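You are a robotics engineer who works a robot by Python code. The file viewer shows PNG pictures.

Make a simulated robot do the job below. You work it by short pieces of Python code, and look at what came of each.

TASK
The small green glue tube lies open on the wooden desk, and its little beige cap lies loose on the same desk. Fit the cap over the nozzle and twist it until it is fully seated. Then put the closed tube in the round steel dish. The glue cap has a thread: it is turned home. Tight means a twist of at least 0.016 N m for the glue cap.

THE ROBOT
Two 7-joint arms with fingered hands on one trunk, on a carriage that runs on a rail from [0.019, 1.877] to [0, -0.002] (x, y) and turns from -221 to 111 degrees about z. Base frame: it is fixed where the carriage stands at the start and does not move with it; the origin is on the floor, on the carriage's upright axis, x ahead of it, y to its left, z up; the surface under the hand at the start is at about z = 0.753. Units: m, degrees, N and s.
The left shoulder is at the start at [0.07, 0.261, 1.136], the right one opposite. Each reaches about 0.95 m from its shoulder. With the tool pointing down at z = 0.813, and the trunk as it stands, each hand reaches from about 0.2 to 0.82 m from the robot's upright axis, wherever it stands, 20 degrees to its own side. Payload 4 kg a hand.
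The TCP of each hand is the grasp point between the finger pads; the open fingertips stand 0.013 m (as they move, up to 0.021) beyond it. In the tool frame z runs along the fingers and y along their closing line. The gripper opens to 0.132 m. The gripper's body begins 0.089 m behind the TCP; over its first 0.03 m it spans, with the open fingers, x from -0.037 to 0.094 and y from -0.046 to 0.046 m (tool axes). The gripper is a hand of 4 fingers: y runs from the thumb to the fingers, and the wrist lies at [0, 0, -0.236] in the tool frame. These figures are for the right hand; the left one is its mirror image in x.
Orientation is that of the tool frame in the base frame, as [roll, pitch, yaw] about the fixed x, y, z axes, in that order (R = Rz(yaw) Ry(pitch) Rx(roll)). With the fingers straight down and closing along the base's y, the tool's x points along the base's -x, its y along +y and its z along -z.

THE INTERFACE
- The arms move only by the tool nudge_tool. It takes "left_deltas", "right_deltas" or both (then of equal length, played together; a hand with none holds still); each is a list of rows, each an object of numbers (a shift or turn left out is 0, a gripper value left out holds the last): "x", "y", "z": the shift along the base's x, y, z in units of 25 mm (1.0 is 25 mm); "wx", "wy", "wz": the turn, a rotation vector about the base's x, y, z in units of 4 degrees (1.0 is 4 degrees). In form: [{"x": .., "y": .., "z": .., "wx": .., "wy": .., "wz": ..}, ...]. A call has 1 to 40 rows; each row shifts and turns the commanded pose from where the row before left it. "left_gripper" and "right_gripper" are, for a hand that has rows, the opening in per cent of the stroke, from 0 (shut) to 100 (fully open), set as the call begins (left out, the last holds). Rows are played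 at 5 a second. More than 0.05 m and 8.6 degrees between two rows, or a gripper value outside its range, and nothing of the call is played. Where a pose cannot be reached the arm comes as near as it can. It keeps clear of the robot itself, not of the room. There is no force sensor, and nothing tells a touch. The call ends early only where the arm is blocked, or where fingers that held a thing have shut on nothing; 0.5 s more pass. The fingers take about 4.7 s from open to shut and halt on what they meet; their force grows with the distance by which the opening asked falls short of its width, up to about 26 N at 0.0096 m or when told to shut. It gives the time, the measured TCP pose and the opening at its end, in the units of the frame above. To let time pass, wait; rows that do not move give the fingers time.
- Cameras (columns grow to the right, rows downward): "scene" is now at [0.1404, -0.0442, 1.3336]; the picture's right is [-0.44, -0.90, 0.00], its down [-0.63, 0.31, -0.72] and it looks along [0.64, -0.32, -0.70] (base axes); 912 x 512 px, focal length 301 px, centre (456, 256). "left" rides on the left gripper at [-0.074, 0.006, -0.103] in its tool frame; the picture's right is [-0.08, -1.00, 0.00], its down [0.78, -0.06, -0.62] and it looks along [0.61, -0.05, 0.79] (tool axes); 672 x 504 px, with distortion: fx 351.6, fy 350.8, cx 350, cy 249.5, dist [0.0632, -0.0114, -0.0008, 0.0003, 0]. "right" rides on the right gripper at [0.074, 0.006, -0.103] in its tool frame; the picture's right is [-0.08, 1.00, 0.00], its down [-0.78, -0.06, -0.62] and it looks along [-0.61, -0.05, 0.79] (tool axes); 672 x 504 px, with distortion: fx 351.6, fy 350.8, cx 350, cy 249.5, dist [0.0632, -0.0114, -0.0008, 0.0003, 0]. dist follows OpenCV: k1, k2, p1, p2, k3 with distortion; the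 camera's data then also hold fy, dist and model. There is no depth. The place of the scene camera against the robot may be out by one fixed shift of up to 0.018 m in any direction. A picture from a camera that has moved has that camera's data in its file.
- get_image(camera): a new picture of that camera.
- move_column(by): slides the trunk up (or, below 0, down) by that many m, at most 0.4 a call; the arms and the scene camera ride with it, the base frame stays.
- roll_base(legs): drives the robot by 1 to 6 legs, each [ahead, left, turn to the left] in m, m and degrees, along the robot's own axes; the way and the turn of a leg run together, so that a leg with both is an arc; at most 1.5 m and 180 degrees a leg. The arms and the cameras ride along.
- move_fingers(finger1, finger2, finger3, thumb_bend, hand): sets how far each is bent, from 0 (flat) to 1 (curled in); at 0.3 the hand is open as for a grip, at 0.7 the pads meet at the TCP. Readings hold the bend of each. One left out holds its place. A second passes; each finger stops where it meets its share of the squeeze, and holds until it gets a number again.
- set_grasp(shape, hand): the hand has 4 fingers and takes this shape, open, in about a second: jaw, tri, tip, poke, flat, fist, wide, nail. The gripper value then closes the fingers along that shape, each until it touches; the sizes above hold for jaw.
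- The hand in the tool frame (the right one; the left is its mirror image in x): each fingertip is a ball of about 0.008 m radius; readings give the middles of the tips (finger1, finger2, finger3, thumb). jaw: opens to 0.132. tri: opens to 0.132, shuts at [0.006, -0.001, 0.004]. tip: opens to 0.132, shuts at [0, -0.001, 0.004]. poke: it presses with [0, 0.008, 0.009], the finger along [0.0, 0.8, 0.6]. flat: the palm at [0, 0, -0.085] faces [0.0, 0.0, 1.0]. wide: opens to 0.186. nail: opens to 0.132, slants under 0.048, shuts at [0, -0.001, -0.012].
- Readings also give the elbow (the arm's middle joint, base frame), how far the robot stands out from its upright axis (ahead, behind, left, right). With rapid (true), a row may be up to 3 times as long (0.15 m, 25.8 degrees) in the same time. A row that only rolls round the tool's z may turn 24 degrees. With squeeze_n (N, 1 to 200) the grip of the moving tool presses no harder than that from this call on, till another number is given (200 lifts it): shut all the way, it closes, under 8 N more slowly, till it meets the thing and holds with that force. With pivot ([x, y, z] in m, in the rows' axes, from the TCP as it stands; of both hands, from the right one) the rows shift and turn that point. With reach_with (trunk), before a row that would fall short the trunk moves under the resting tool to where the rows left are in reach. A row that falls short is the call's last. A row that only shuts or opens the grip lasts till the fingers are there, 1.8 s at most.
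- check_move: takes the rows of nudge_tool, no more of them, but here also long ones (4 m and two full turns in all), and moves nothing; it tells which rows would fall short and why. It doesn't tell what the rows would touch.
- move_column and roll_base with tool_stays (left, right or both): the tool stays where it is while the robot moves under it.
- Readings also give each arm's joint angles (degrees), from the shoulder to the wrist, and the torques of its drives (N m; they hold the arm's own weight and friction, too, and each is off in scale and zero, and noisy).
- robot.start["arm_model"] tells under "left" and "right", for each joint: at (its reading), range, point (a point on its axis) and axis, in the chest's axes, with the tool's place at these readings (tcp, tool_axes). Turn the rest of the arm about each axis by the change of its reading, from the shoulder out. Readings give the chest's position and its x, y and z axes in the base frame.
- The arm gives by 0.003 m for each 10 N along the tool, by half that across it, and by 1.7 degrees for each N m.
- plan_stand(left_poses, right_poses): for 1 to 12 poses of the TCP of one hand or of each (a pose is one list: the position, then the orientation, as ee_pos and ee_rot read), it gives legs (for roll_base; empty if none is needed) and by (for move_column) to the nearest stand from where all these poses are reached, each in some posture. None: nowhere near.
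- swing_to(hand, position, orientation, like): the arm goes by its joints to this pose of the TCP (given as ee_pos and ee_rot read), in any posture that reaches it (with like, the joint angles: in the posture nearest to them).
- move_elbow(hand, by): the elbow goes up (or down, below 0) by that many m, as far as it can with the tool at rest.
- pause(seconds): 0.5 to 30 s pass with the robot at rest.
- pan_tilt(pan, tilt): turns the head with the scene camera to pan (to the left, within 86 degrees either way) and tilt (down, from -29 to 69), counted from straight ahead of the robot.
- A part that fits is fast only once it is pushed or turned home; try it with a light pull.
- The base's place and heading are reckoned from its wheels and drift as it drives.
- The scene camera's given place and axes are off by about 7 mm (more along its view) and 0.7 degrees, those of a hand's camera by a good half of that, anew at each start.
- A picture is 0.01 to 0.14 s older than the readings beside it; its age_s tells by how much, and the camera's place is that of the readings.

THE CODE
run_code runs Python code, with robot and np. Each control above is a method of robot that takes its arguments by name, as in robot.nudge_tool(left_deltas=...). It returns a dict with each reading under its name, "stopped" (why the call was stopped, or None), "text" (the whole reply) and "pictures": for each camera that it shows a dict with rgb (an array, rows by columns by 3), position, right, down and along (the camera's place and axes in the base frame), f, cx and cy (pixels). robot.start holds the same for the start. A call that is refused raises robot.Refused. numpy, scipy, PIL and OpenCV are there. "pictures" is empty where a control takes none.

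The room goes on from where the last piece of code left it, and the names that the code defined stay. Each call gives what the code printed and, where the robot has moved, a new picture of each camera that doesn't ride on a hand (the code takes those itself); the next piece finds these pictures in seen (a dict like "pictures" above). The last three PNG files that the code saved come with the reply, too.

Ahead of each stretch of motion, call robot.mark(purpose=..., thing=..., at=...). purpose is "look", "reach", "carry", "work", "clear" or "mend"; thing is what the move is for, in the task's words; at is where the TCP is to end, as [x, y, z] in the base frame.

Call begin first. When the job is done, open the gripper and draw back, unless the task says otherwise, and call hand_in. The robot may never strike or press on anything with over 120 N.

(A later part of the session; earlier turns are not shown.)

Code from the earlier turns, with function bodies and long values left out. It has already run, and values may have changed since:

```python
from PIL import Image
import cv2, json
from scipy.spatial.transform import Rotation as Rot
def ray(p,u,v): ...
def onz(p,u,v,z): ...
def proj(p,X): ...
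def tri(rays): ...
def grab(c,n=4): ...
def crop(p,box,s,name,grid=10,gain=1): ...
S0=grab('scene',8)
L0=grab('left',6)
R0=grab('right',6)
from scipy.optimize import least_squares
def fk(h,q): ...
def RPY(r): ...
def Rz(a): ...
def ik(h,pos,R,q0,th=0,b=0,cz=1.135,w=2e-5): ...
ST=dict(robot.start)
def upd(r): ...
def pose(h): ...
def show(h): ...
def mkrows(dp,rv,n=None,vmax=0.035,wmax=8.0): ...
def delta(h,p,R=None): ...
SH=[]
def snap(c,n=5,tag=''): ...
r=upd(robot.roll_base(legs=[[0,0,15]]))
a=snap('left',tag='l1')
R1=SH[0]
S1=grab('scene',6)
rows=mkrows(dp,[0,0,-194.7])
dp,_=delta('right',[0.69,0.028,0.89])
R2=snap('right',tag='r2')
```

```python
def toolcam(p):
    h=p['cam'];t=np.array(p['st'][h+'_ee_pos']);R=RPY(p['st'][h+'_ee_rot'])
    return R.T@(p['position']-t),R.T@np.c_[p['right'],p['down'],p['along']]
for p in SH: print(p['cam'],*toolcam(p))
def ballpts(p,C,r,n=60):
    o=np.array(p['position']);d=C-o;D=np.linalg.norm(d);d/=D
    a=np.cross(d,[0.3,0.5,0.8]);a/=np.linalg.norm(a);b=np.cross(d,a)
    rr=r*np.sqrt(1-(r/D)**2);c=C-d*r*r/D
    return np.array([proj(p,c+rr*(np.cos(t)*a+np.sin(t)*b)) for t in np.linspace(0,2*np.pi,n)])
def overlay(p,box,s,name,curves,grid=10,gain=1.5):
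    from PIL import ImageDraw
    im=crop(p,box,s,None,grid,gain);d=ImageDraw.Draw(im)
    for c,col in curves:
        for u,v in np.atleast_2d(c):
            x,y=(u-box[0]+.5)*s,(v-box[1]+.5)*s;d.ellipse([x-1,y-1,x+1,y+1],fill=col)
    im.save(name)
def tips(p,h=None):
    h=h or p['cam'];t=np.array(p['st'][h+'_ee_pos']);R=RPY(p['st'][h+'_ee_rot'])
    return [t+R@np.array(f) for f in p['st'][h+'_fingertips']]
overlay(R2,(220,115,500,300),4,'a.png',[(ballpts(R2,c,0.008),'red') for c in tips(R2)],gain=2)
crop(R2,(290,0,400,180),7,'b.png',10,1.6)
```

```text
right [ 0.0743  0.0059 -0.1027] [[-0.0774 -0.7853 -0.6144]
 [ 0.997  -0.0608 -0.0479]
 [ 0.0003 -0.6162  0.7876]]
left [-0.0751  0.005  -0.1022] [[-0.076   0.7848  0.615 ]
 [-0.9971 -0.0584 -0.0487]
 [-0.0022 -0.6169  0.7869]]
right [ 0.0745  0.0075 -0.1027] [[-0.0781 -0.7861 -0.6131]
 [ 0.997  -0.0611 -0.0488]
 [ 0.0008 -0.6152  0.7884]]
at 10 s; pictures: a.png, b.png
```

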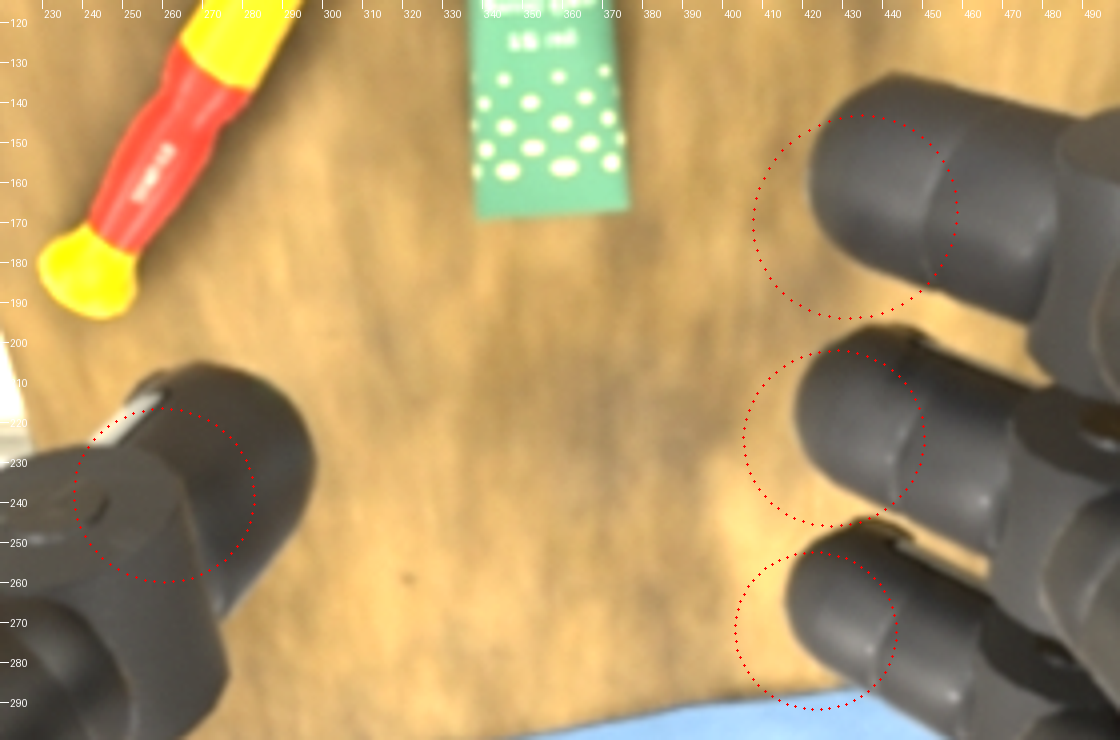

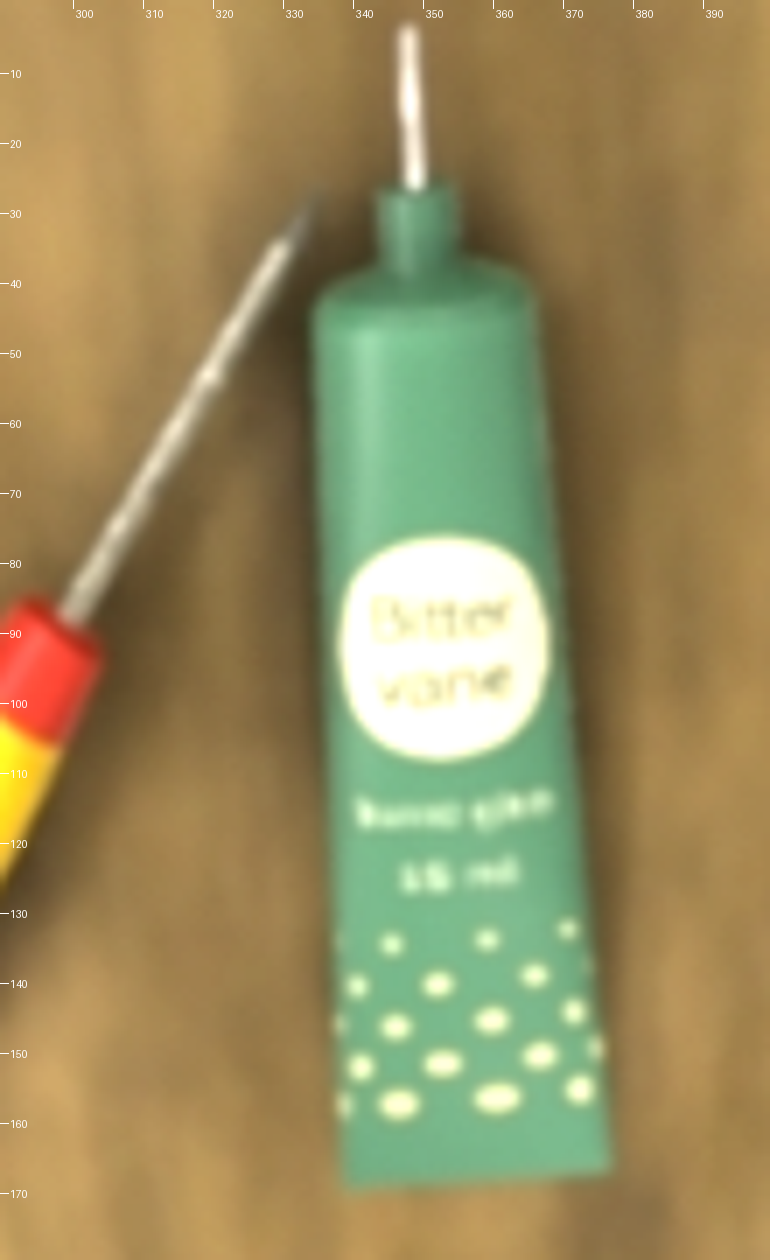

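```python
from scipy.ndimage import map_coordinates, gaussian_filter
NOM={'right':(np.array([0.0741,0.0062,-0.1027]),Rot.from_matrix([toolcam(SH[0])[1],toolcam(SH[2])[1]]).mean().as_matrix())}
M=np.diag([-1,1,1.]);NOM['left']=(M@NOM['right'][0],M@NOM['right'][1]@M)
CAL={'right':np.zeros(6),'left':np.zeros(6)}
def camR(p): return Rot.from_matrix(np.c_[p['right'],p['down'],p['along']]).as_matrix()
def toolof(p):
    t,Rc=NOM[p['cam']];R=camR(p)@Rc.T;return p['position']-R@t,R
def cal(p,c=None,tool=False):
    c=CAL[p['cam']] if c is None else c
    T,R=(np.zeros(3),np.eye(3)) if tool else toolof(p)
    t,Rc=NOM[p['cam']];Rw=R@Rot.from_rotvec(c[3:]).as_matrix()@Rc
    q=dict(p);q['position']=T+R@(t+c[:3]);q['right'],q['down'],q['along']=Rw.T;return q
def edgepts(p,c,r,a0,a1,n=14,w=5):
    g=gaussian_filter(p['rgb'].astype(float)[...,0],0.7);out=[]
    for a in np.radians(np.linspace(a0,a1,n)):
        s=np.arange(r-w,r+w,0.1);u=c[0]+s*np.cos(a);v=c[1]+s*np.sin(a)
        pr=map_coordinates(g,[v,u],order=3);k=np.argmax(np.gradient(pr));out.append((u[k],v[k]))
    return np.array(out)
R0['cam']='right';R0['st']=dict(robot.start);L0['cam']='left';L0['st']=dict(robot.start)
E=[(R2,0,edgepts(R2,(448,160),26,120,250)),(R2,1,edgepts(R2,(441,218),23,125,255)),(R2,2,edgepts(R2,(436,264),20,130,260)),(R2,3,edgepts(R2,(274,229),24,-85,25))]
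def feats(p):
    q=cal(p);xs=np.arange(0.45,0.8,0.0007);ys=np.arange(-0.22,0.13,0.0007)
    X,Y=np.meshgrid(xs,ys);W=np.c_[X.ravel(),Y.ravel(),np.full(X.size,0.753)]
    uv=projN(q,W).reshape(*X.shape,2).astype(np.float32)
    return cv2.remap(p['rgb'],uv[...,0],uv[...,1],cv2.INTER_CUBIC),uv
def projN(p,W):
    c=(np.array(W)-p['position'])@np.c_[p['right'],p['down'],p['along']]
    x,y=c[:,0]/c[:,2],c[:,1]/c[:,2];k1,k2,p1,p2,_=p['dist'] if 'dist' in p else np.zeros(5)
    r2=x*x+y*y;f=1+k1*r2+k2*r2*r2
    return np.c_[p['cx']+p['f']*(x*f+2*p1*x*y+p2*(r2+2*x*x)),p['cy']+p.get('fy',p['f'])*(y*f+p1*(r2+2*y*y)+2*p2*x*y)]
def fitcal(h,E,MT=[]):
    def f(x):
        c=x[:6];res=[]
        for k,(p,i,pts) in enumerate(E):
            q=cal(p,c,True);C=np.array(p['st'][h+'_fingertips'][i])+x[9+3*k:12+3*k]
            for u,v in pts:
                o,d=ray(q,u,v);res.append((np.linalg.norm(np.cross(C-o,d))-(x[7] if i==3 else x[6]))/0.0003)
        for pa,pb,m in MT:
            qa,qb=cal(pa,c),cal(pb,c)
            for a,b in m: res+=list((onz(qa,*a,x[8])-onz(qb,*b,x[8]))[:2]/(0.0004*np.sqrt(len(m))))
        return np.r_[res,c[:3]/0.003,c[3:]/np.radians(0.3),(x[6]-0.008)/0.0003,(x[7]-0.0085)/0.0006,(x[8]-0.753)/0.002,x[9:]/0.0004]
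    s=least_squares(f,np.r_[np.zeros(6),0.008,0.008,0.753,np.zeros(3*len(E))],x_scale=0.001,diff_step=None)
    sd=np.sqrt(np.diag(np.linalg.inv(s.jac.T@s.jac)))
    print('t mm',s.x[:3]*1e3,'+-',sd[:3]*1e3,'rot',np.degrees(s.x[3:6]),'r',s.x[6:8],'desk',s.x[8],'+-',sd[8],'cost',s.cost)
    return s.x[:6]
CAL['right']=fitcal('right',E)
overlay(R2,(220,115,500,300),4,'a.png',[(ballpts(cal(R2,tool=True),np.array(c),0.008),'red') for c in R2['st']['right_fingertips']]+[(e[2],'cyan') for e in E],gain=2)
overlay(R1,(90,100,640,300),2,'c.png',[(ballpts(cal(R1,tool=True),np.array(c),0.008),'red') for c in R1['st']['right_fingertips']],20,gain=2)
A,uvA=feats(R1);B,uvB=feats(R2)
Image.fromarray(np.hstack([A,B])).save('b.png')
```

```text
t mm [-1.7986 -3.1946 -1.3668] +- [0.7869 0.7266 1.077 ] rot [ 0.0518 -0.0117  0.1855] r [0.0078 0.009 ] desk 0.753 +- 0.002 cost 5.633614600454354
at 10 s; pictures: a.png, c.png, b.png
```

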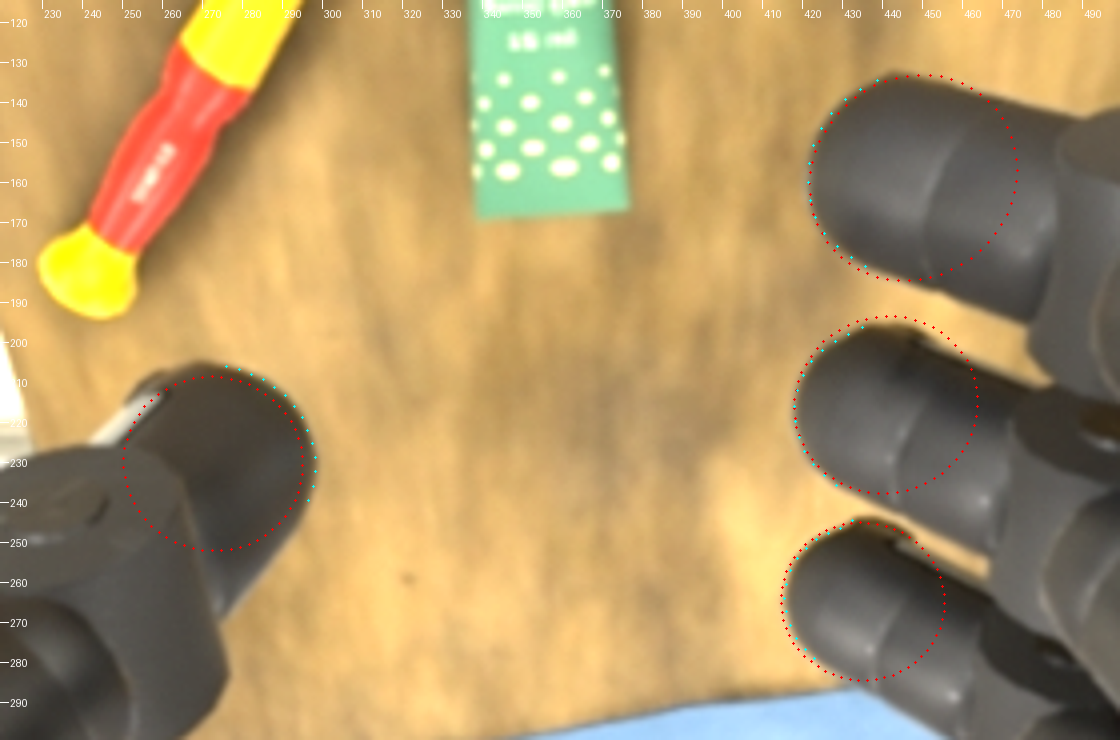

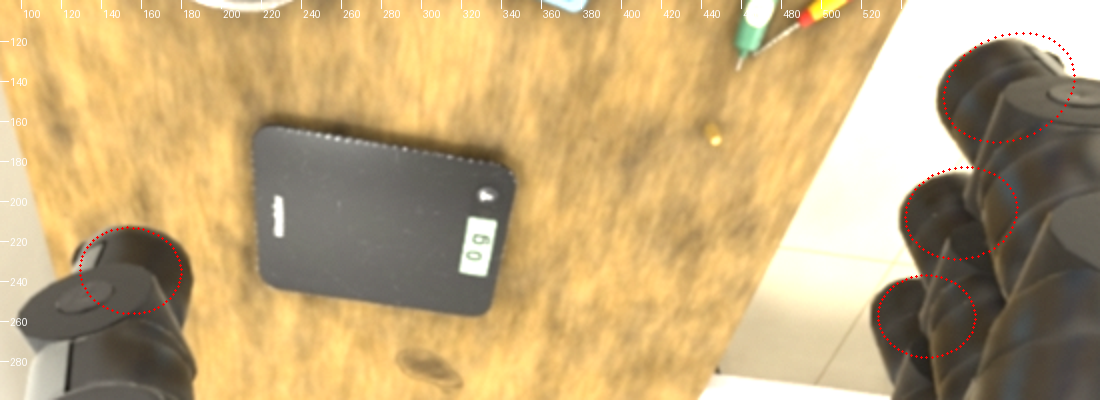

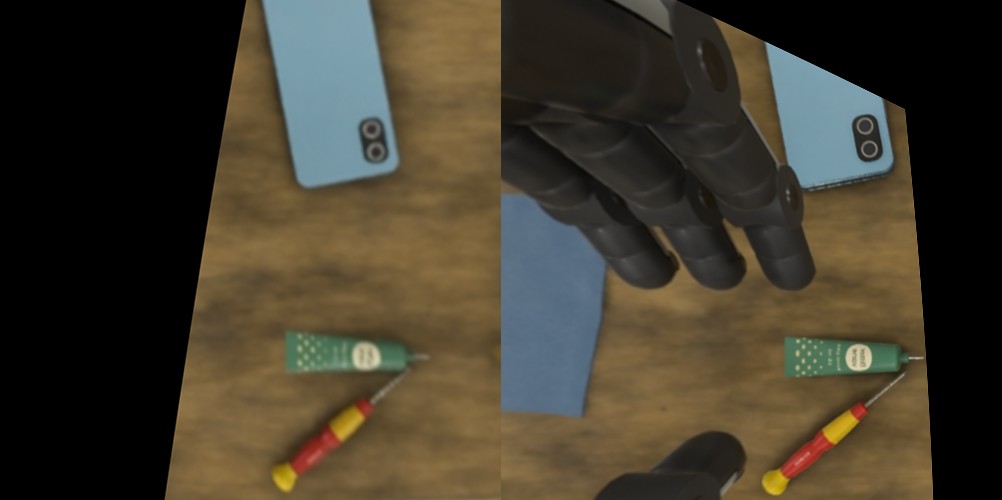

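```python
def rect(p,c,half=0.025,res=0.0005,z=0.753):
    q=cal(p);s=np.arange(-half,half+1e-9,res);X,Y=np.meshgrid(c[0]+s,c[1]+s)
    uv=projN(q,np.c_[X.ravel(),Y.ravel(),np.full(X.size,z)]).reshape(*X.shape,2).astype(np.float32)
    ok=uv[...,0].min()>1 and uv[...,1].min()>1 and uv[...,0].max()<670 and uv[...,1].max()<502
    im=cv2.remap(p['rgb'],uv[...,0],uv[...,1],cv2.INTER_CUBIC).astype(np.float32)
    wood=((im[...,0]>1.45*im[...,2])&(im[...,0]>1.1*im[...,1])&(im[...,0]<1.5*im[...,1])&(im[...,0]<3.3*im[...,2])).mean()
    g=im[...,0];g=gaussian_filter(g,2)-gaussian_filter(g,12)
    return g,ok and wood>0.98
def matches(pa,pb,xs,ys,half=0.015,srch=0.007):
    m=[]
    for x in xs:
        for y in ys:
            a,oa=rect(pa,(x,y),half+srch);b,ob=rect(pb,(x,y),half+srch)
            if not(oa and ob):continue
            n=int(round(srch/0.0005));r=cv2.matchTemplate(a,b[n:-n,n:-n],cv2.TM_CCOEFF_NORMED)
            j,i=np.unravel_index(r.argmax(),r.shape)
            if r.max()<0.75 or min(i,j)==0 or max(i,j)==2*n:continue
            di=(r[j,i-1]-r[j,i+1])/(2*(r[j,i-1]-2*r[j,i]+r[j,i+1]));dj=(r[j-1,i]-r[j+1,i])/(2*(r[j-1,i]-2*r[j,i]+r[j+1,i]))
            m.append((proj(cal(pa),[x+(i+di-n)*0.0005,y+(j+dj-n)*0.0005,0.753]),proj(cal(pb),[x,y,0.753])))
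    return m
m12=matches(R1,R2,np.arange(0.6,0.76,0.015),np.arange(-0.1,0.12,0.015));print(len(m12))
E+=[(R1,0,edgepts(R1,(586,150),28,150,250,8)),(R1,1,edgepts(R1,(563,208),23,150,250,8)),(R1,2,edgepts(R1,(545,257),20,150,250,8)),(R1,3,edgepts(R1,(159,238),26,-90,15,8))]
MTR=[(R1,R2,m12)]
CAL['right']=fitcal('right',E,MTR)
q1,q2=cal(R1),cal(R2)
for n,a,b in [('tailA',(473,60.3),(377,166.5)),('tailB',(493,64.3),(338.5,169.5)),('noz',(458,135),(347.8,3)),('neck',(460.5,128.3),(349,26.5)),('label',(469,105.3),(353,92))]:
    print(n,tri([ray(q1,*a),ray(q2,*b)]))
for n,a,b,z in [('sh',(334,45),(366.3,43),.761),('mid',(336,100),(371,98),.758),('tail',(338.5,169.5),(377,166.5),.754),('neck',(343.3,30),(355,30),.762),('noz',(347,20),(350.5,20),.762)]:
    A_,B_=onz(q2,*a,z),onz(q2,*b,z);print(n,(A_+B_)/2,np.linalg.norm(A_-B_))
for uv in [(335,27),(299,88),(303,95),(295,106),(282,136)]: print('sd',onz(q2,*uv,.757))
print(toolof(R2)[0])
```

```text
17
t mm [-0.2963 -3.7851 -2.8091] +- [0.405  0.4232 0.452 ] rot [-0.2336 -0.1164  0.1207] r [0.0079 0.009 ] desk 0.7525000407474975 +- 0.0014818734842708932 cost 14.265723981843673
tailA (array([0.6487, 0.0144, 0.7521]), [7.016828454844848e-05, 7.016828454831088e-05])
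tailB (array([0.6488, 0.043 , 0.7535]), [5.2769849005604016e-06, 5.276984900663633e-06])
noz (array([0.7473, 0.0295, 0.7615]), [0.00014141010597546987, 0.0001414101059756931])
neck (array([0.737 , 0.0295, 0.7613]), [0.0001688925357113558, 0.00016889253571123494])
label (array([0.7032, 0.0291, 0.7611]), [0.000172514288908388, 0.00017251428890823793])
sh [0.7285 0.0295 0.761 ] 0.018573198501902075
mid [0.6982 0.0292 0.758 ] 0.02235939320657512
tail [0.6493 0.0288 0.754 ] 0.02844282714976977
neck [0.7353 0.0296 0.762 ] 0.006541939708994865
noz [0.7399 0.0295 0.762 ] 0.0019263070693510754
sd [0.7366 0.0376 0.757 ]
sd [0.7065 0.063  0.757 ]
sd [0.7023 0.0611 0.757 ]
sd [0.696  0.0673 0.757 ]
sd [0.6772 0.0793 0.757 ]
[0.6885 0.0296 0.8905]
at 10 s; pictures: none, as the robot has not moved
```

```python
T,R=toolof(R2)
upd(robot.nudge_tool(right_deltas=mkrows(np.array([0.697,0.0283,0.785])-T,[0,0,-0.5],vmax=0.02),right_gripper=22));show('right')
R3=snap('right',tag='r3');Image.fromarray(R3['rgb']).save('r.png')
print(ST['right_fingertips'],toolof(R3)[0])
m23=matches(R2,R3,np.arange(0.55,0.76,0.012),np.arange(-0.1,0.12,0.012),half=0.012,srch=0.004);print(len(m23))
m13=matches(R1,R3,np.arange(0.6,0.76,0.012),np.arange(-0.1,0.12,0.012),half=0.014,srch=0.004);print(len(m13))
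MTR=[(R1,R2,m12),(R2,R3,m23),(R1,R3,m13)]
CAL['right']=fitcal('right',E,[m for m in MTR if len(m[2])])
overlay(R3,(240,60,480,380),3,'a.png',[(ballpts(cal(R3,tool=True),np.array(c),0.008),'red') for c in R3['st']['right_fingertips']]+[(projN(cal(R3),[[0.6487,0.0144,0.7528],[0.6488,0.043,0.7528],[0.7473,0.0295,0.7615],[0.737,0.0295,0.7613]]),'blue')],20,gain=1.5)
```

```text
right t 12.2 pos [0.6966, 0.0282, 0.7838] rot [179.9, 0.2, 0.6] open 0.0289 q [68.4, 15.0, -95.2, 61.9, 76.1, -71.2, 154.4] elbow [0.48, -0.2115, 1.1359] chest [-0.0001, -0.0001, 1.2736]
[[0.022, 0.0219, 0.0046], [0.0004, 0.022, 0.0048], [-0.0232, 0.0223, 0.0052], [0.0, -0.0241, 0.0023]] [0.6968 0.0295 0.7846]
56
32
t mm [-0.2669 -3.7659 -2.5366] +- [0.3878 0.4087 0.3936] rot [-0.264  -0.1914  0.0621] r [0.0078 0.0091] desk 0.7536545403255442 +- 0.0005758312368529474 cost 20.719811059100028
at 12 s; pictures: scene, r.png, a.png
```

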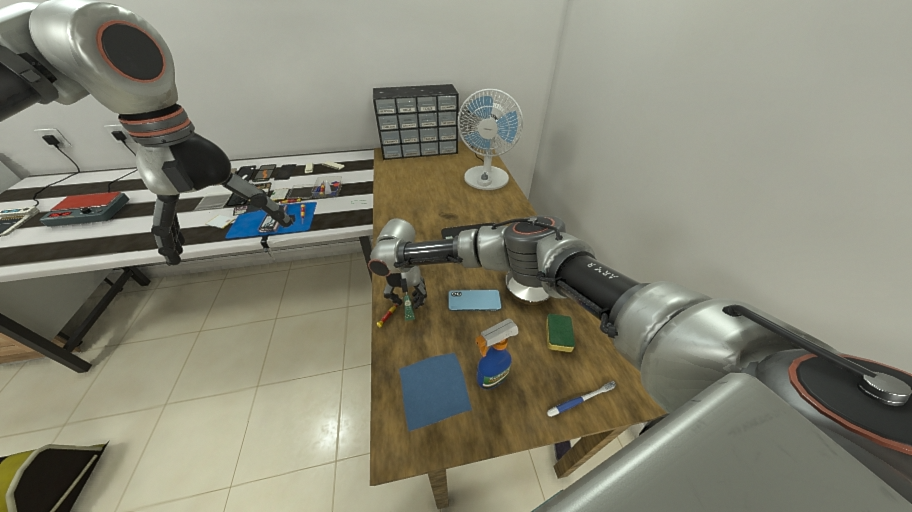

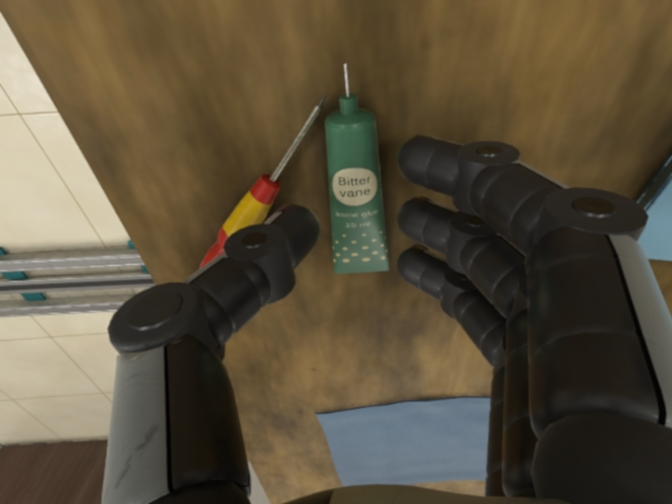

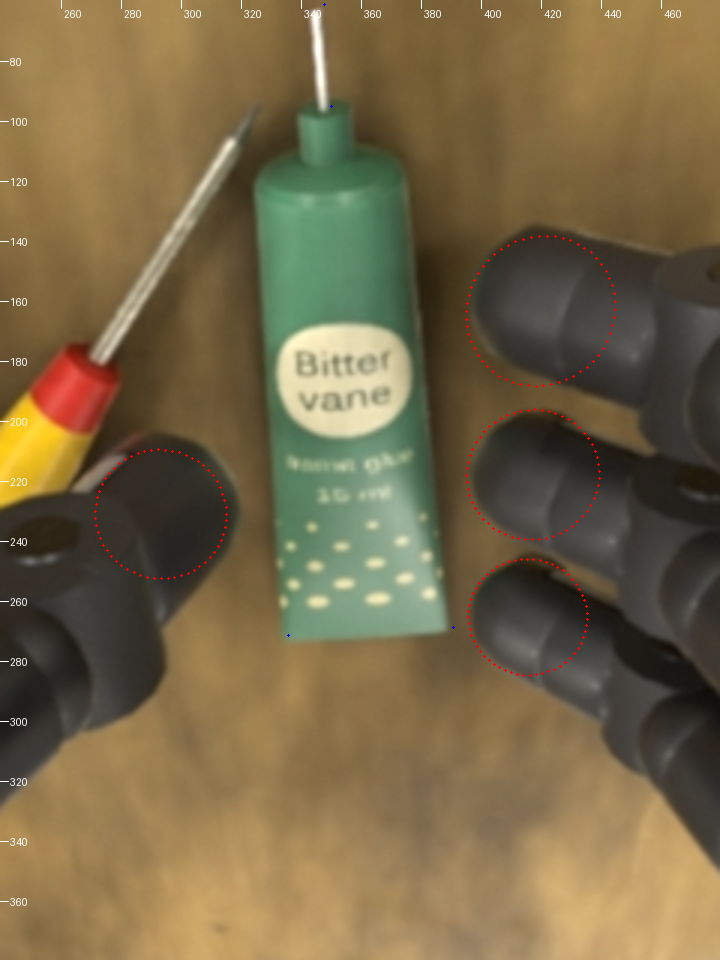

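```python
upd(robot.nudge_tool(right_deltas=mkrows([0,-0.0005,-0.0185],[0,0,0],n=4)));show('right')
R4=snap('right',tag='r4')
upd(robot.nudge_tool(right_deltas=[{'x':0}],right_gripper=0,squeeze_n=9));show('right')
R5=snap('right',tag='r5');print(ST['right_fingertips'],ST['right_bend'])
Image.fromarray(np.hstack([np.array(crop(p,(200,50,500,350),2,None,20,1.5)) for p in (R4,R5)])).save('a.png')
```

```text
right t 13.4 pos [0.6962, 0.0279, 0.7679] rot [179.9, 0.1, 0.6] open 0.029 q [66.9, 13.4, -95.3, 58.5, 75.5, -69.7, 152.9] elbow [0.4759, -0.2039, 1.1266] chest [-0.0004, -0.0002, 1.2736]
right t 14.9 pos [0.696, 0.0275, 0.7676] rot [179.9, 0.1, 0.6] open 0.0166 q [66.8, 13.6, -95.3, 58.7, 75.5, -69.7, 152.9] elbow [0.4771, -0.2023, 1.1261] chest [-0.0004, -0.0002, 1.2736]
[[0.0235, 0.0147, 0.005], [-0.0005, 0.0147, 0.0047], [-0.0231, 0.0148, 0.0048], [0.0, -0.0191, 0.0035]] [0.67, 0.66, 0.67, 0.64]
at 15 s; pictures: scene, a.png
```

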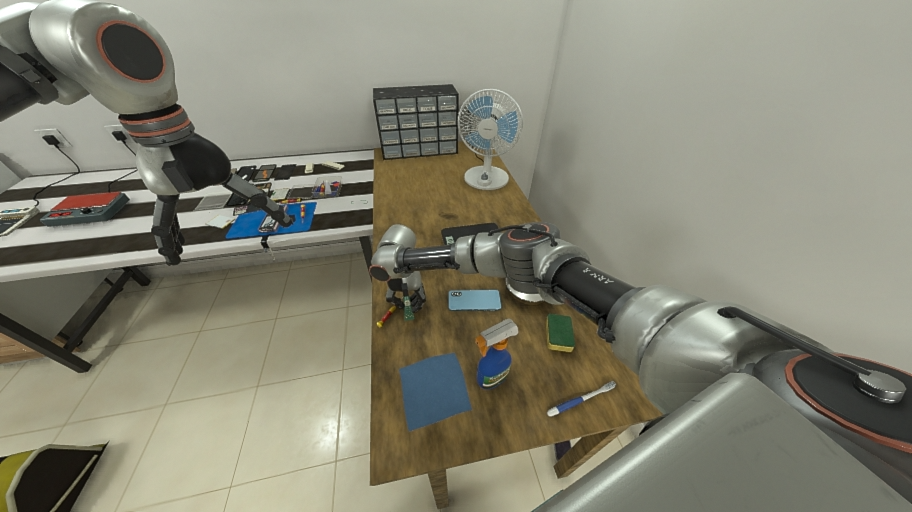

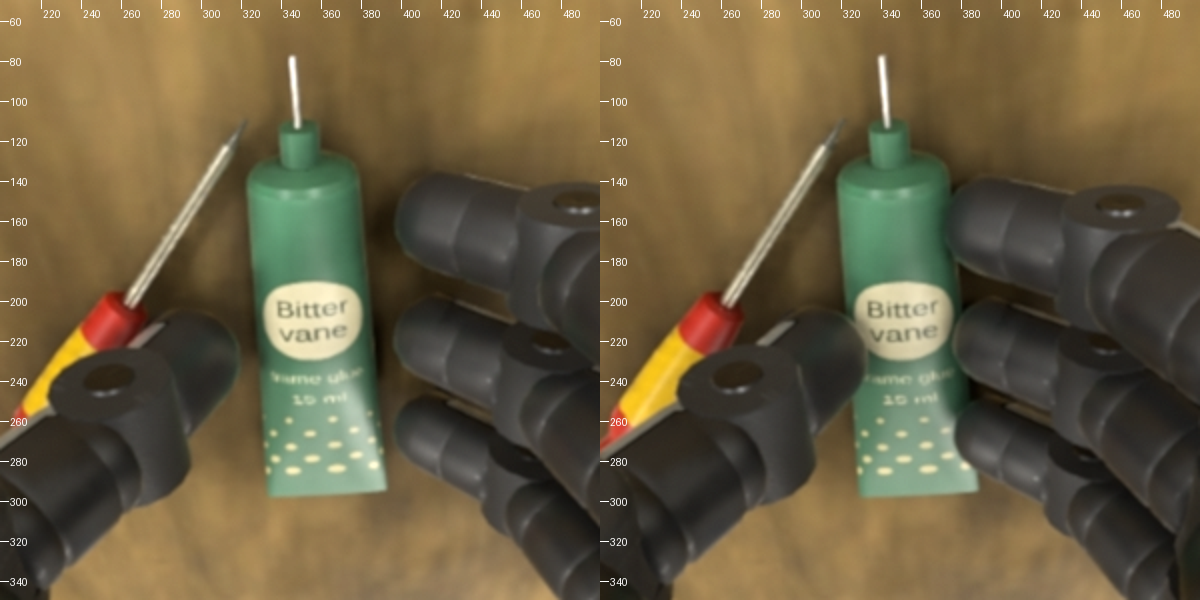

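```python
for p in (R3,R4,R5): print(toolof(p)[0],p['st']['right_ee_pos'],p['st']['right_joint torques'],p['st']['right_fingertips'])
def deskpose(pa,pb,xs,ys,z=0.7535,**k):
    m=matches(pa,pb,xs,ys,**k);W=np.array([onz(cal(pa),*a,z) for a,b in m]);uv=np.array([b for a,b in m]);q=cal(pb);T=toolof(pb)[0]
    def f(x): return np.r_[(projN(q,Rot.from_rotvec(-x[3:]).apply(W-T-x[:3])+T)-uv).ravel(),x[3:]/0.003]
    s=least_squares(f,np.zeros(6),x_scale=1e-3,loss='soft_l1');return len(m),T+s.x[:3],np.degrees(s.x[3:]),np.std(s.fun)
for p in (R4,R5): print(deskpose(R3,p,np.arange(0.55,0.76,0.012),np.arange(-0.1,0.12,0.012),half=0.012,srch=0.004))
ims=[]
for p in (R3,R4,R5):
    xs=np.arange(0.68,0.75,0.0002);ys=np.arange(0.0,0.09,0.0002);X,Y=np.meshgrid(xs,ys)
    uv=projN(cal(p),np.c_[X.ravel(),Y.ravel(),np.full(X.size,0.758)]).reshape(*X.shape,2).astype(np.float32)
    ims.append(cv2.remap(p['rgb'],uv[...,0],uv[...,1],cv2.INTER_CUBIC))
Image.fromarray(np.clip(np.hstack(ims)*1.5,0,255).astype(np.uint8)).save('a.png')
crop(grab('scene',6),(370,260,440,335),12,'s.png',10,1.5)
```

```text
[0.6968 0.0295 0.7846] [0.6966, 0.0282, 0.7838] [23.16, 0.13, 7.18, 0.83, -0.83, -0.02, -0.15] [[0.022, 0.0219, 0.0046], [0.0004, 0.022, 0.0048], [-0.0232, 0.0223, 0.0052], [0.0, -0.0241, 0.0023]]
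[0.6968 0.0295 0.768 ] [0.6962, 0.0279, 0.7679] [22.7, -0.78, 5.86, 0.56, -0.62, -0.01, -0.12] [[0.022, 0.0219, 0.0046], [0.0004, 0.022, 0.0048], [-0.0232, 0.0223, 0.0052], [0.0, -0.0241, 0.0023]]
[0.6966 0.0291 0.7678] [0.696, 0.0275, 0.7676] [21.9, -0.77, 6.98, 0.43, -0.5, -0.14, -0.18] [[0.0235, 0.0147, 0.005], [-0.0005, 0.0147, 0.0047], [-0.0231, 0.0148, 0.0048], [0.0, -0.0191, 0.0035]]
(77, array([0.6971, 0.0298, 0.7675]), array([-0.0145, -0.0126,  0.0934]), np.float64(0.33629173241714083))
(75, array([0.6969, 0.0294, 0.7672]), array([-0.0181,  0.0126,  0.1184]), np.float64(0.25352435876116963))
at 15 s; pictures: a.png, s.png
```

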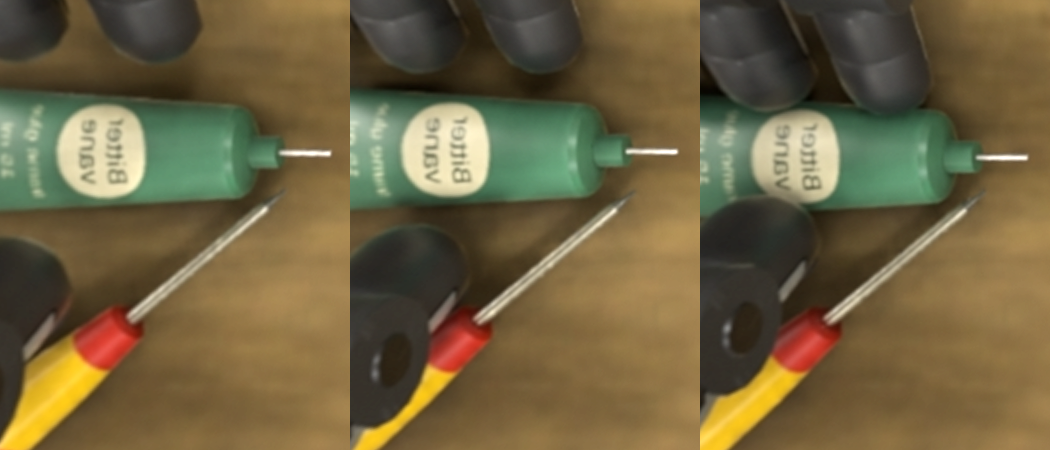

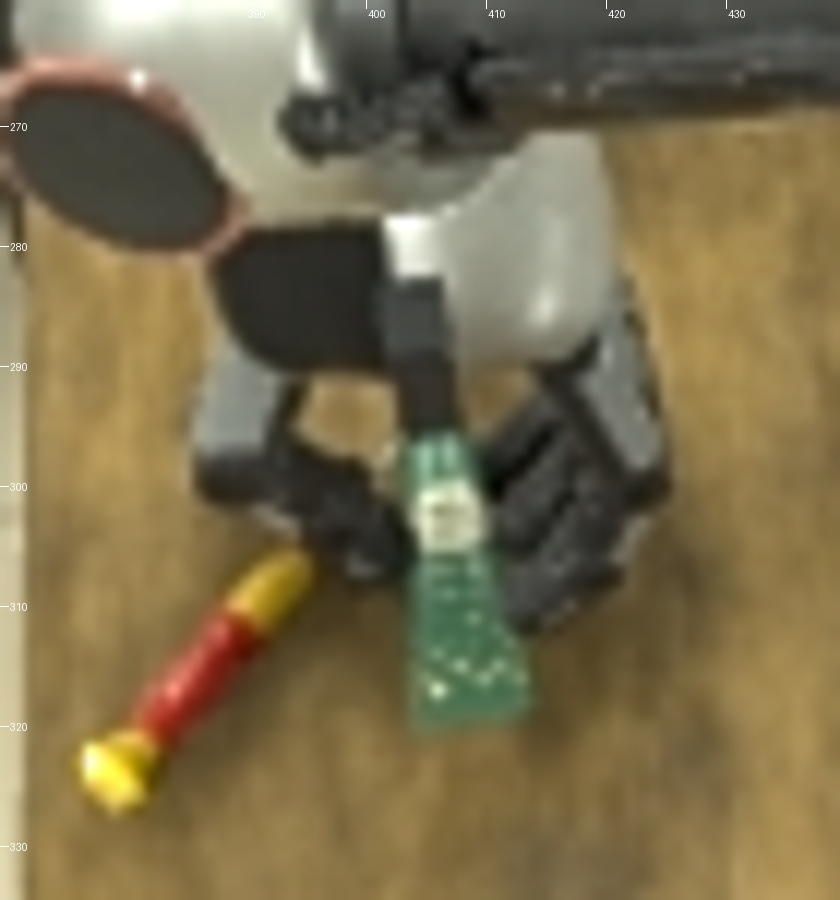

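```python
robot.mark(purpose='carry',thing='green glue tube',at=[0.62,-0.15,0.9])
upd(robot.nudge_tool(right_deltas=mkrows([0,0,0.04],[0,0,0],vmax=0.009)));show('right')
R6=snap('right',tag='r6');print(ST['right_fingertips'],ST['right_bend'])
Image.fromarray(np.hstack([np.array(crop(p,(260,50,460,350),3,None,20,1.5)) for p in (R5,R6)])).save('a.png')
```

```text
STOPPED stopped in row 6 (right hand): the held thing left the tool; the commanded pose is now the measured one t: 16.2
left_ee_pos: [0.5577, 0.2674, 1.1911]
left_ee_rot: [179.9, 0.0, -165.2]
left_opening: 0.1318
left_shape: jaw
left_bend: [0.3, 0.3, 0.3, 0.3]
left_fingertips: [[-0.0228, 0.0749, 0.0051], [0.0002, 0.0739, 0.0046], [0.023, 0.0739, 0.0053], [-0.0004, -0.0762, 0.0039]]
left_joint angles: [100.8, 22.9, -83.2, 69.6, -84.3, 103.8, -42.0]
left_joint torques: [24.4, 0.01, 8.14, -3.06, 0.85, -0.13, 0
right t 16.2 pos [0.698, 0.0271, 0.7967] rot [179.9, 0.0, 0.6] open 0.0022 q [68.7, 15.8, -94.1, 63.5, 75.4, -72.4, 155.0] elbow [0.4838, -0.2146, 1.1405] chest [-0.0002, -0.0003, 1.2736]
[[0.0224, 0.0078, 0.0042], [-0.0002, 0.0082, 0.0055], [-0.0237, 0.008, 0.005], [0.0002, -0.013, 0.0038]] [0.7, 0.7, 0.7, 0.68]
at 16 s; pictures: scene, a.png
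```

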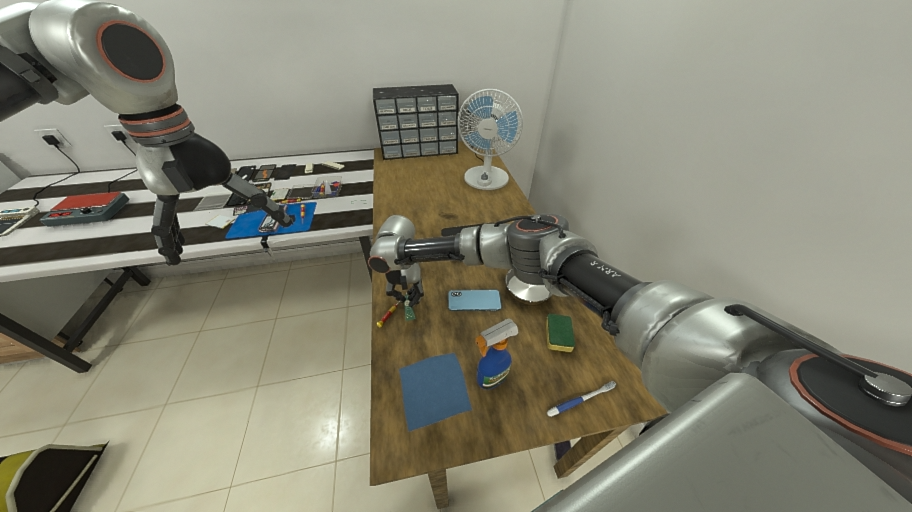

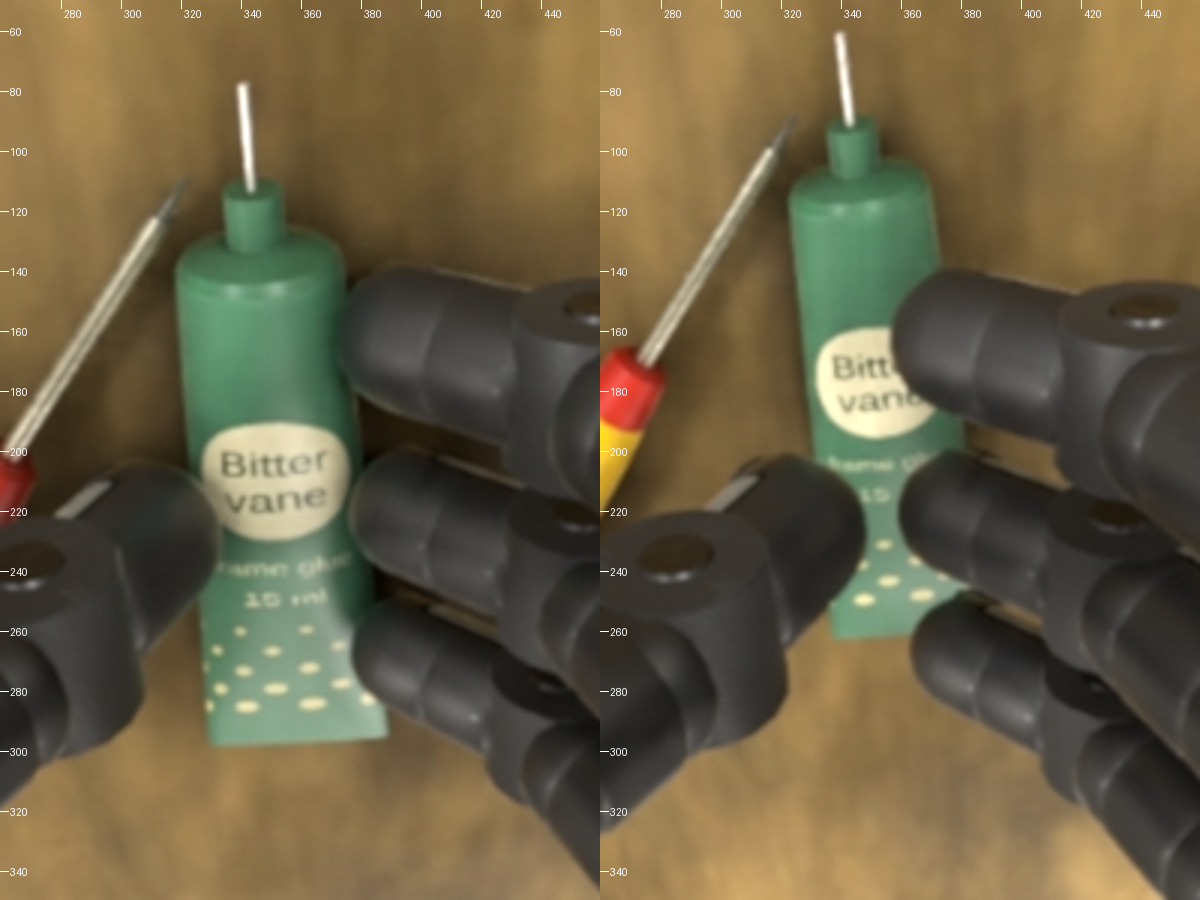

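```python
q1,q2,q3,q4,q5,q6=[cal(p) for p in (R1,R2,R3,R4,R5,R6)]
pts={'tailA':[(473,60.3),(377,166.5),(388.7,270),(392.3,294.3)],'tailB':[(493,64.3),(338.5,169.5),(333.3,273),(333,297.7)],
'noz':[(458,135),(347.8,3),(344.5,63),(345,77)],'neck':[(460.5,128.3),(349,26.5),(347.5,96),(348.5,113)],
'sdnose':[(489,111),(299,88),(273,179),(264,201.5)],'sdtip':[(465.5,127.5),(335.5,26.5),(326,94.5),(321.5,109.5)]}
for k,v in pts.items(): print(k,*[np.round(a,4) for a in tri([ray(q,*uv) for q,uv in zip((q1,q2,q3,q4),v)])])
print('now')
for k,uv,z in [('noz',(339.3,60.3),.7625),('neck',(343,91),.762),('tailB',(337,262.3),.754),('shL',(323,118),.7615),('shR',(370,113),.7615),('sdnose',(275,170),.758),('sdtip',(324.3,88.3),.757)]: print(k,onz(q6,*uv,z))
print(toolof(R6)[0])
overlay(R6,(240,60,480,300),4,'a.png',[(ballpts(cal(R6,tool=True),np.array(c),0.008),'red') for c in R6['st']['right_fingertips']],20,gain=2)
```

```text
tailA [0.6488 0.0149 0.7539] [0.0006 0.0007 0.0006 0.0008]
tailB [0.649  0.0435 0.7545] [0.0003 0.0008 0.0007 0.0006]
noz [0.7471 0.0299 0.7631] [0.0006 0.0005 0.0006 0.0005]
neck [0.7369 0.0298 0.7625] [0.0003 0.0005 0.0005 0.0003]
sdnose [0.7069 0.0627 0.76  ] [0.0003 0.0004 0.0002 0.0007]
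sdtip [0.7366 0.038  0.7573] [0.0006 0.001  0.0002 0.0006]
now
noz [0.747  0.0323 0.7625]
neck [0.7371 0.0319 0.762 ]
tailB [0.6487 0.0425 0.754 ]
shL [0.728  0.0404 0.7615]
shR [0.7285 0.0223 0.7615]
sdnose [0.7064 0.064  0.758 ]
sdtip [0.7373 0.039  0.757 ]
[0.6978 0.0293 0.7947]
at 16 s; pictures: a.png
```

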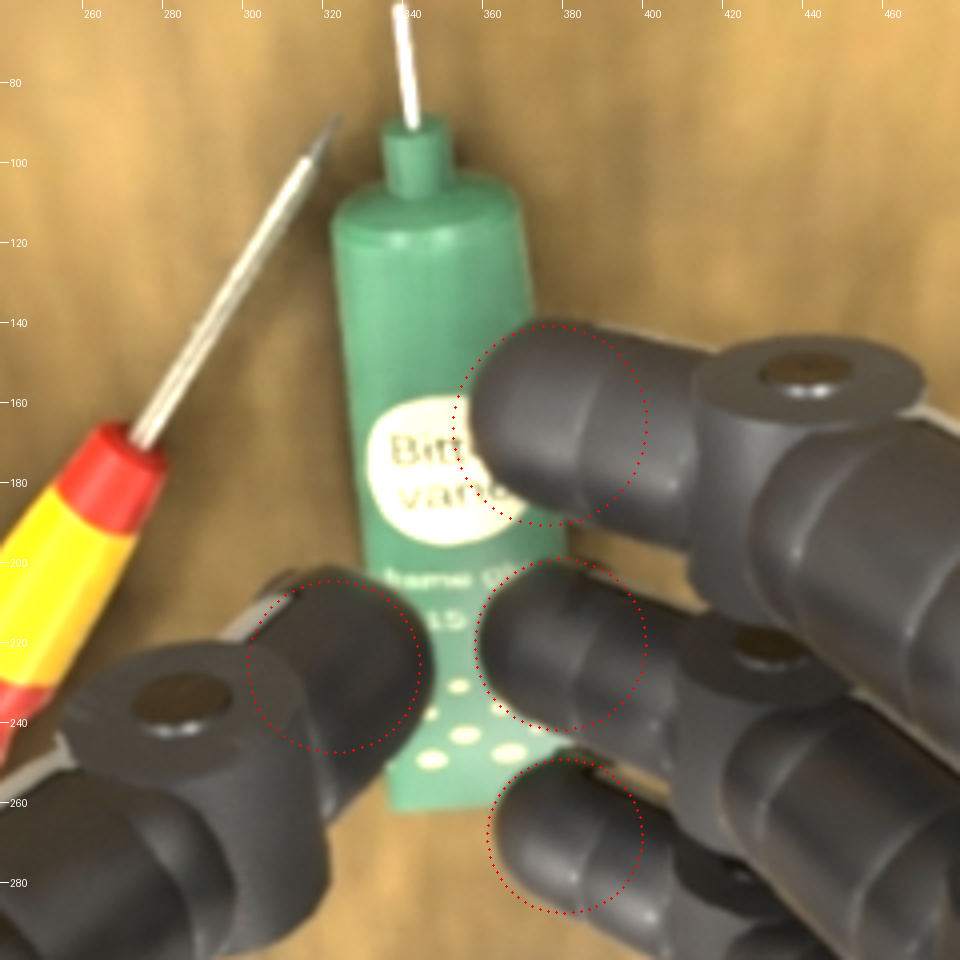

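```python
robot.mark(purpose='mend',thing='green glue tube',at=[0.719,0.012,0.766])
upd(robot.set_grasp(shape='tip',hand='right'));print(ST['right_fingertips'],ST['right_bend'])
T=toolof(R6)[0]
upd(robot.nudge_tool(right_deltas=mkrows(np.array([0.6975,0.0293,0.781])-T,[0,0,1.7],n=18),right_gripper=20));show('right')
R7=snap('right',tag='r7');print(ST['right_fingertips'],ST['right_bend'],toolof(R7)[0])
Image.fromarray(R7['rgb']).save('r.png')
```

```text
[[0.0237, 0.0966, -0.0068], [0.0004, 0.0711, 0.0055], [-0.0229, 0.0996, -0.0081], [-0.0002, -0.0678, 0.006]] [0.07, 0.32, 0.05, 0.33]
right t 23.1 pos [0.6978, 0.0263, 0.7807] rot [180.0, 0.3, 1.9] open 0.0261 q [67.5, 14.6, -94.2, 61.0, 75.2, -71.3, 152.2] elbow [0.4787, -0.2093, 1.1325] chest [-0.0001, -0.0002, 1.2736]
[[0.0226, 0.1035, -0.0119], [0.0008, 0.0214, 0.0058], [-0.024, 0.1033, -0.0126], [-0.0001, -0.0231, 0.0038]] [0.01, 0.62, 0.01, 0.62] [0.6974 0.0289 0.7805]
at 23 s; pictures: scene, r.png
```

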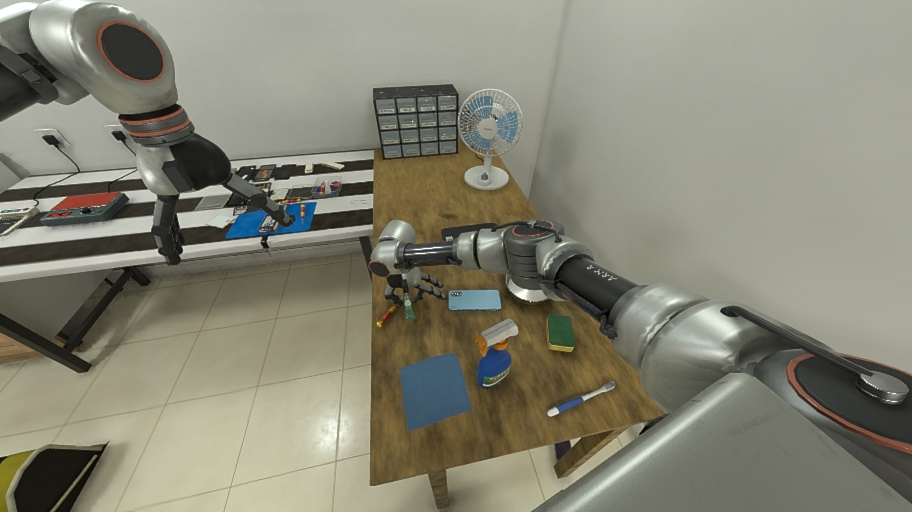

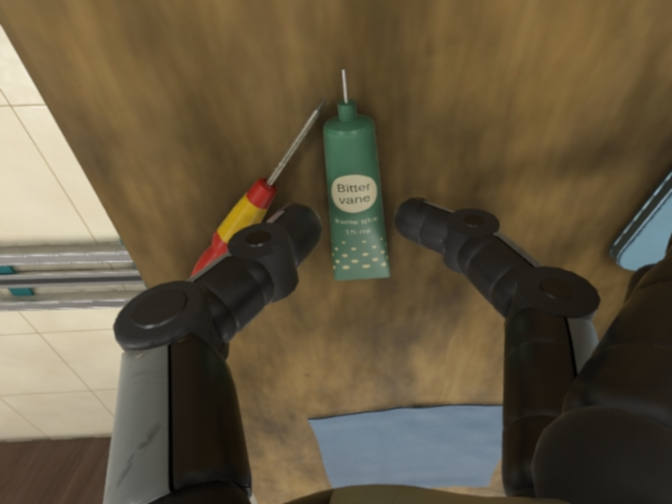

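```python
q=cal(R7);print(onz(q,354,193,0.762),onz(q,343.5,69,.763),onz(q,361.5,279,.7542))
upd(robot.nudge_tool(right_deltas=mkrows([0,0.0002,-0.013],[0,0,0],n=3)));show('right')
upd(robot.nudge_tool(right_deltas=[{'x':0}],right_gripper=0,squeeze_n=3));show('right');print(ST['right_fingertips'])
R8=snap('right',tag='r8')
upd(robot.nudge_tool(right_deltas=mkrows([-0.012,-0.018,0],[0,0,0],n=5)));show('right');print(ST['right_fingertips'])
R9=snap('right',tag='r9');print(toolof(R8)[0],toolof(R9)[0])
Image.fromarray(np.hstack([np.array(crop(p,(200,50,500,350),2,None,20,1.5)) for p in (R8,R9)])).save('a.png')
```

```text
[0.7025 0.03   0.762 ] [0.7468 0.0317 0.763 ] [0.6483 0.028  0.7542]
right t 24.0 pos [0.6975, 0.0271, 0.7677] rot [180.0, 0.3, 1.9] open 0.0261 q [66.4, 13.5, -94.2, 58.5, 74.9, -70.3, 151.1] elbow [0.4759, -0.2057, 1.125] chest [-0.0001, -0.0001, 1.2736]
right t 25.1 pos [0.6988, 0.0284, 0.7696] rot [180.0, 0.3, 1.9] open 0.0147 q [66.5, 13.6, -94.2, 58.6, 74.9, -70.3, 151.2] elbow [0.4759, -0.2057, 1.125] chest [-0.0002, -0.0001, 1.2736]
[[0.0235, 0.0965, -0.008], [-0.0002, 0.015, 0.0053], [-0.0223, 0.0967, -0.008], [-0.0005, -0.0175, 0.0035]]
right t 26.5 pos [0.6868, 0.0102, 0.7686] rot [-179.9, 0.2, 2.0] open 0.0132 q [66.0, 18.2, -94.2, 66.1, 73.1, -70.5, 154.3] elbow [0.4783, -0.2389, 1.1259] chest [-0.0002, -0.0001, 1.2736]
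[[0.0234, 0.0906, -0.0041], [-0.0002, 0.0144, 0.005], [-0.0232, 0.0912, -0.0034], [-0.0004, -0.016, 0.0031]]
[0.6979 0.028  0.7686] [0.6867 0.0091 0.7683]
at 27 s; pictures: scene, a.png
```

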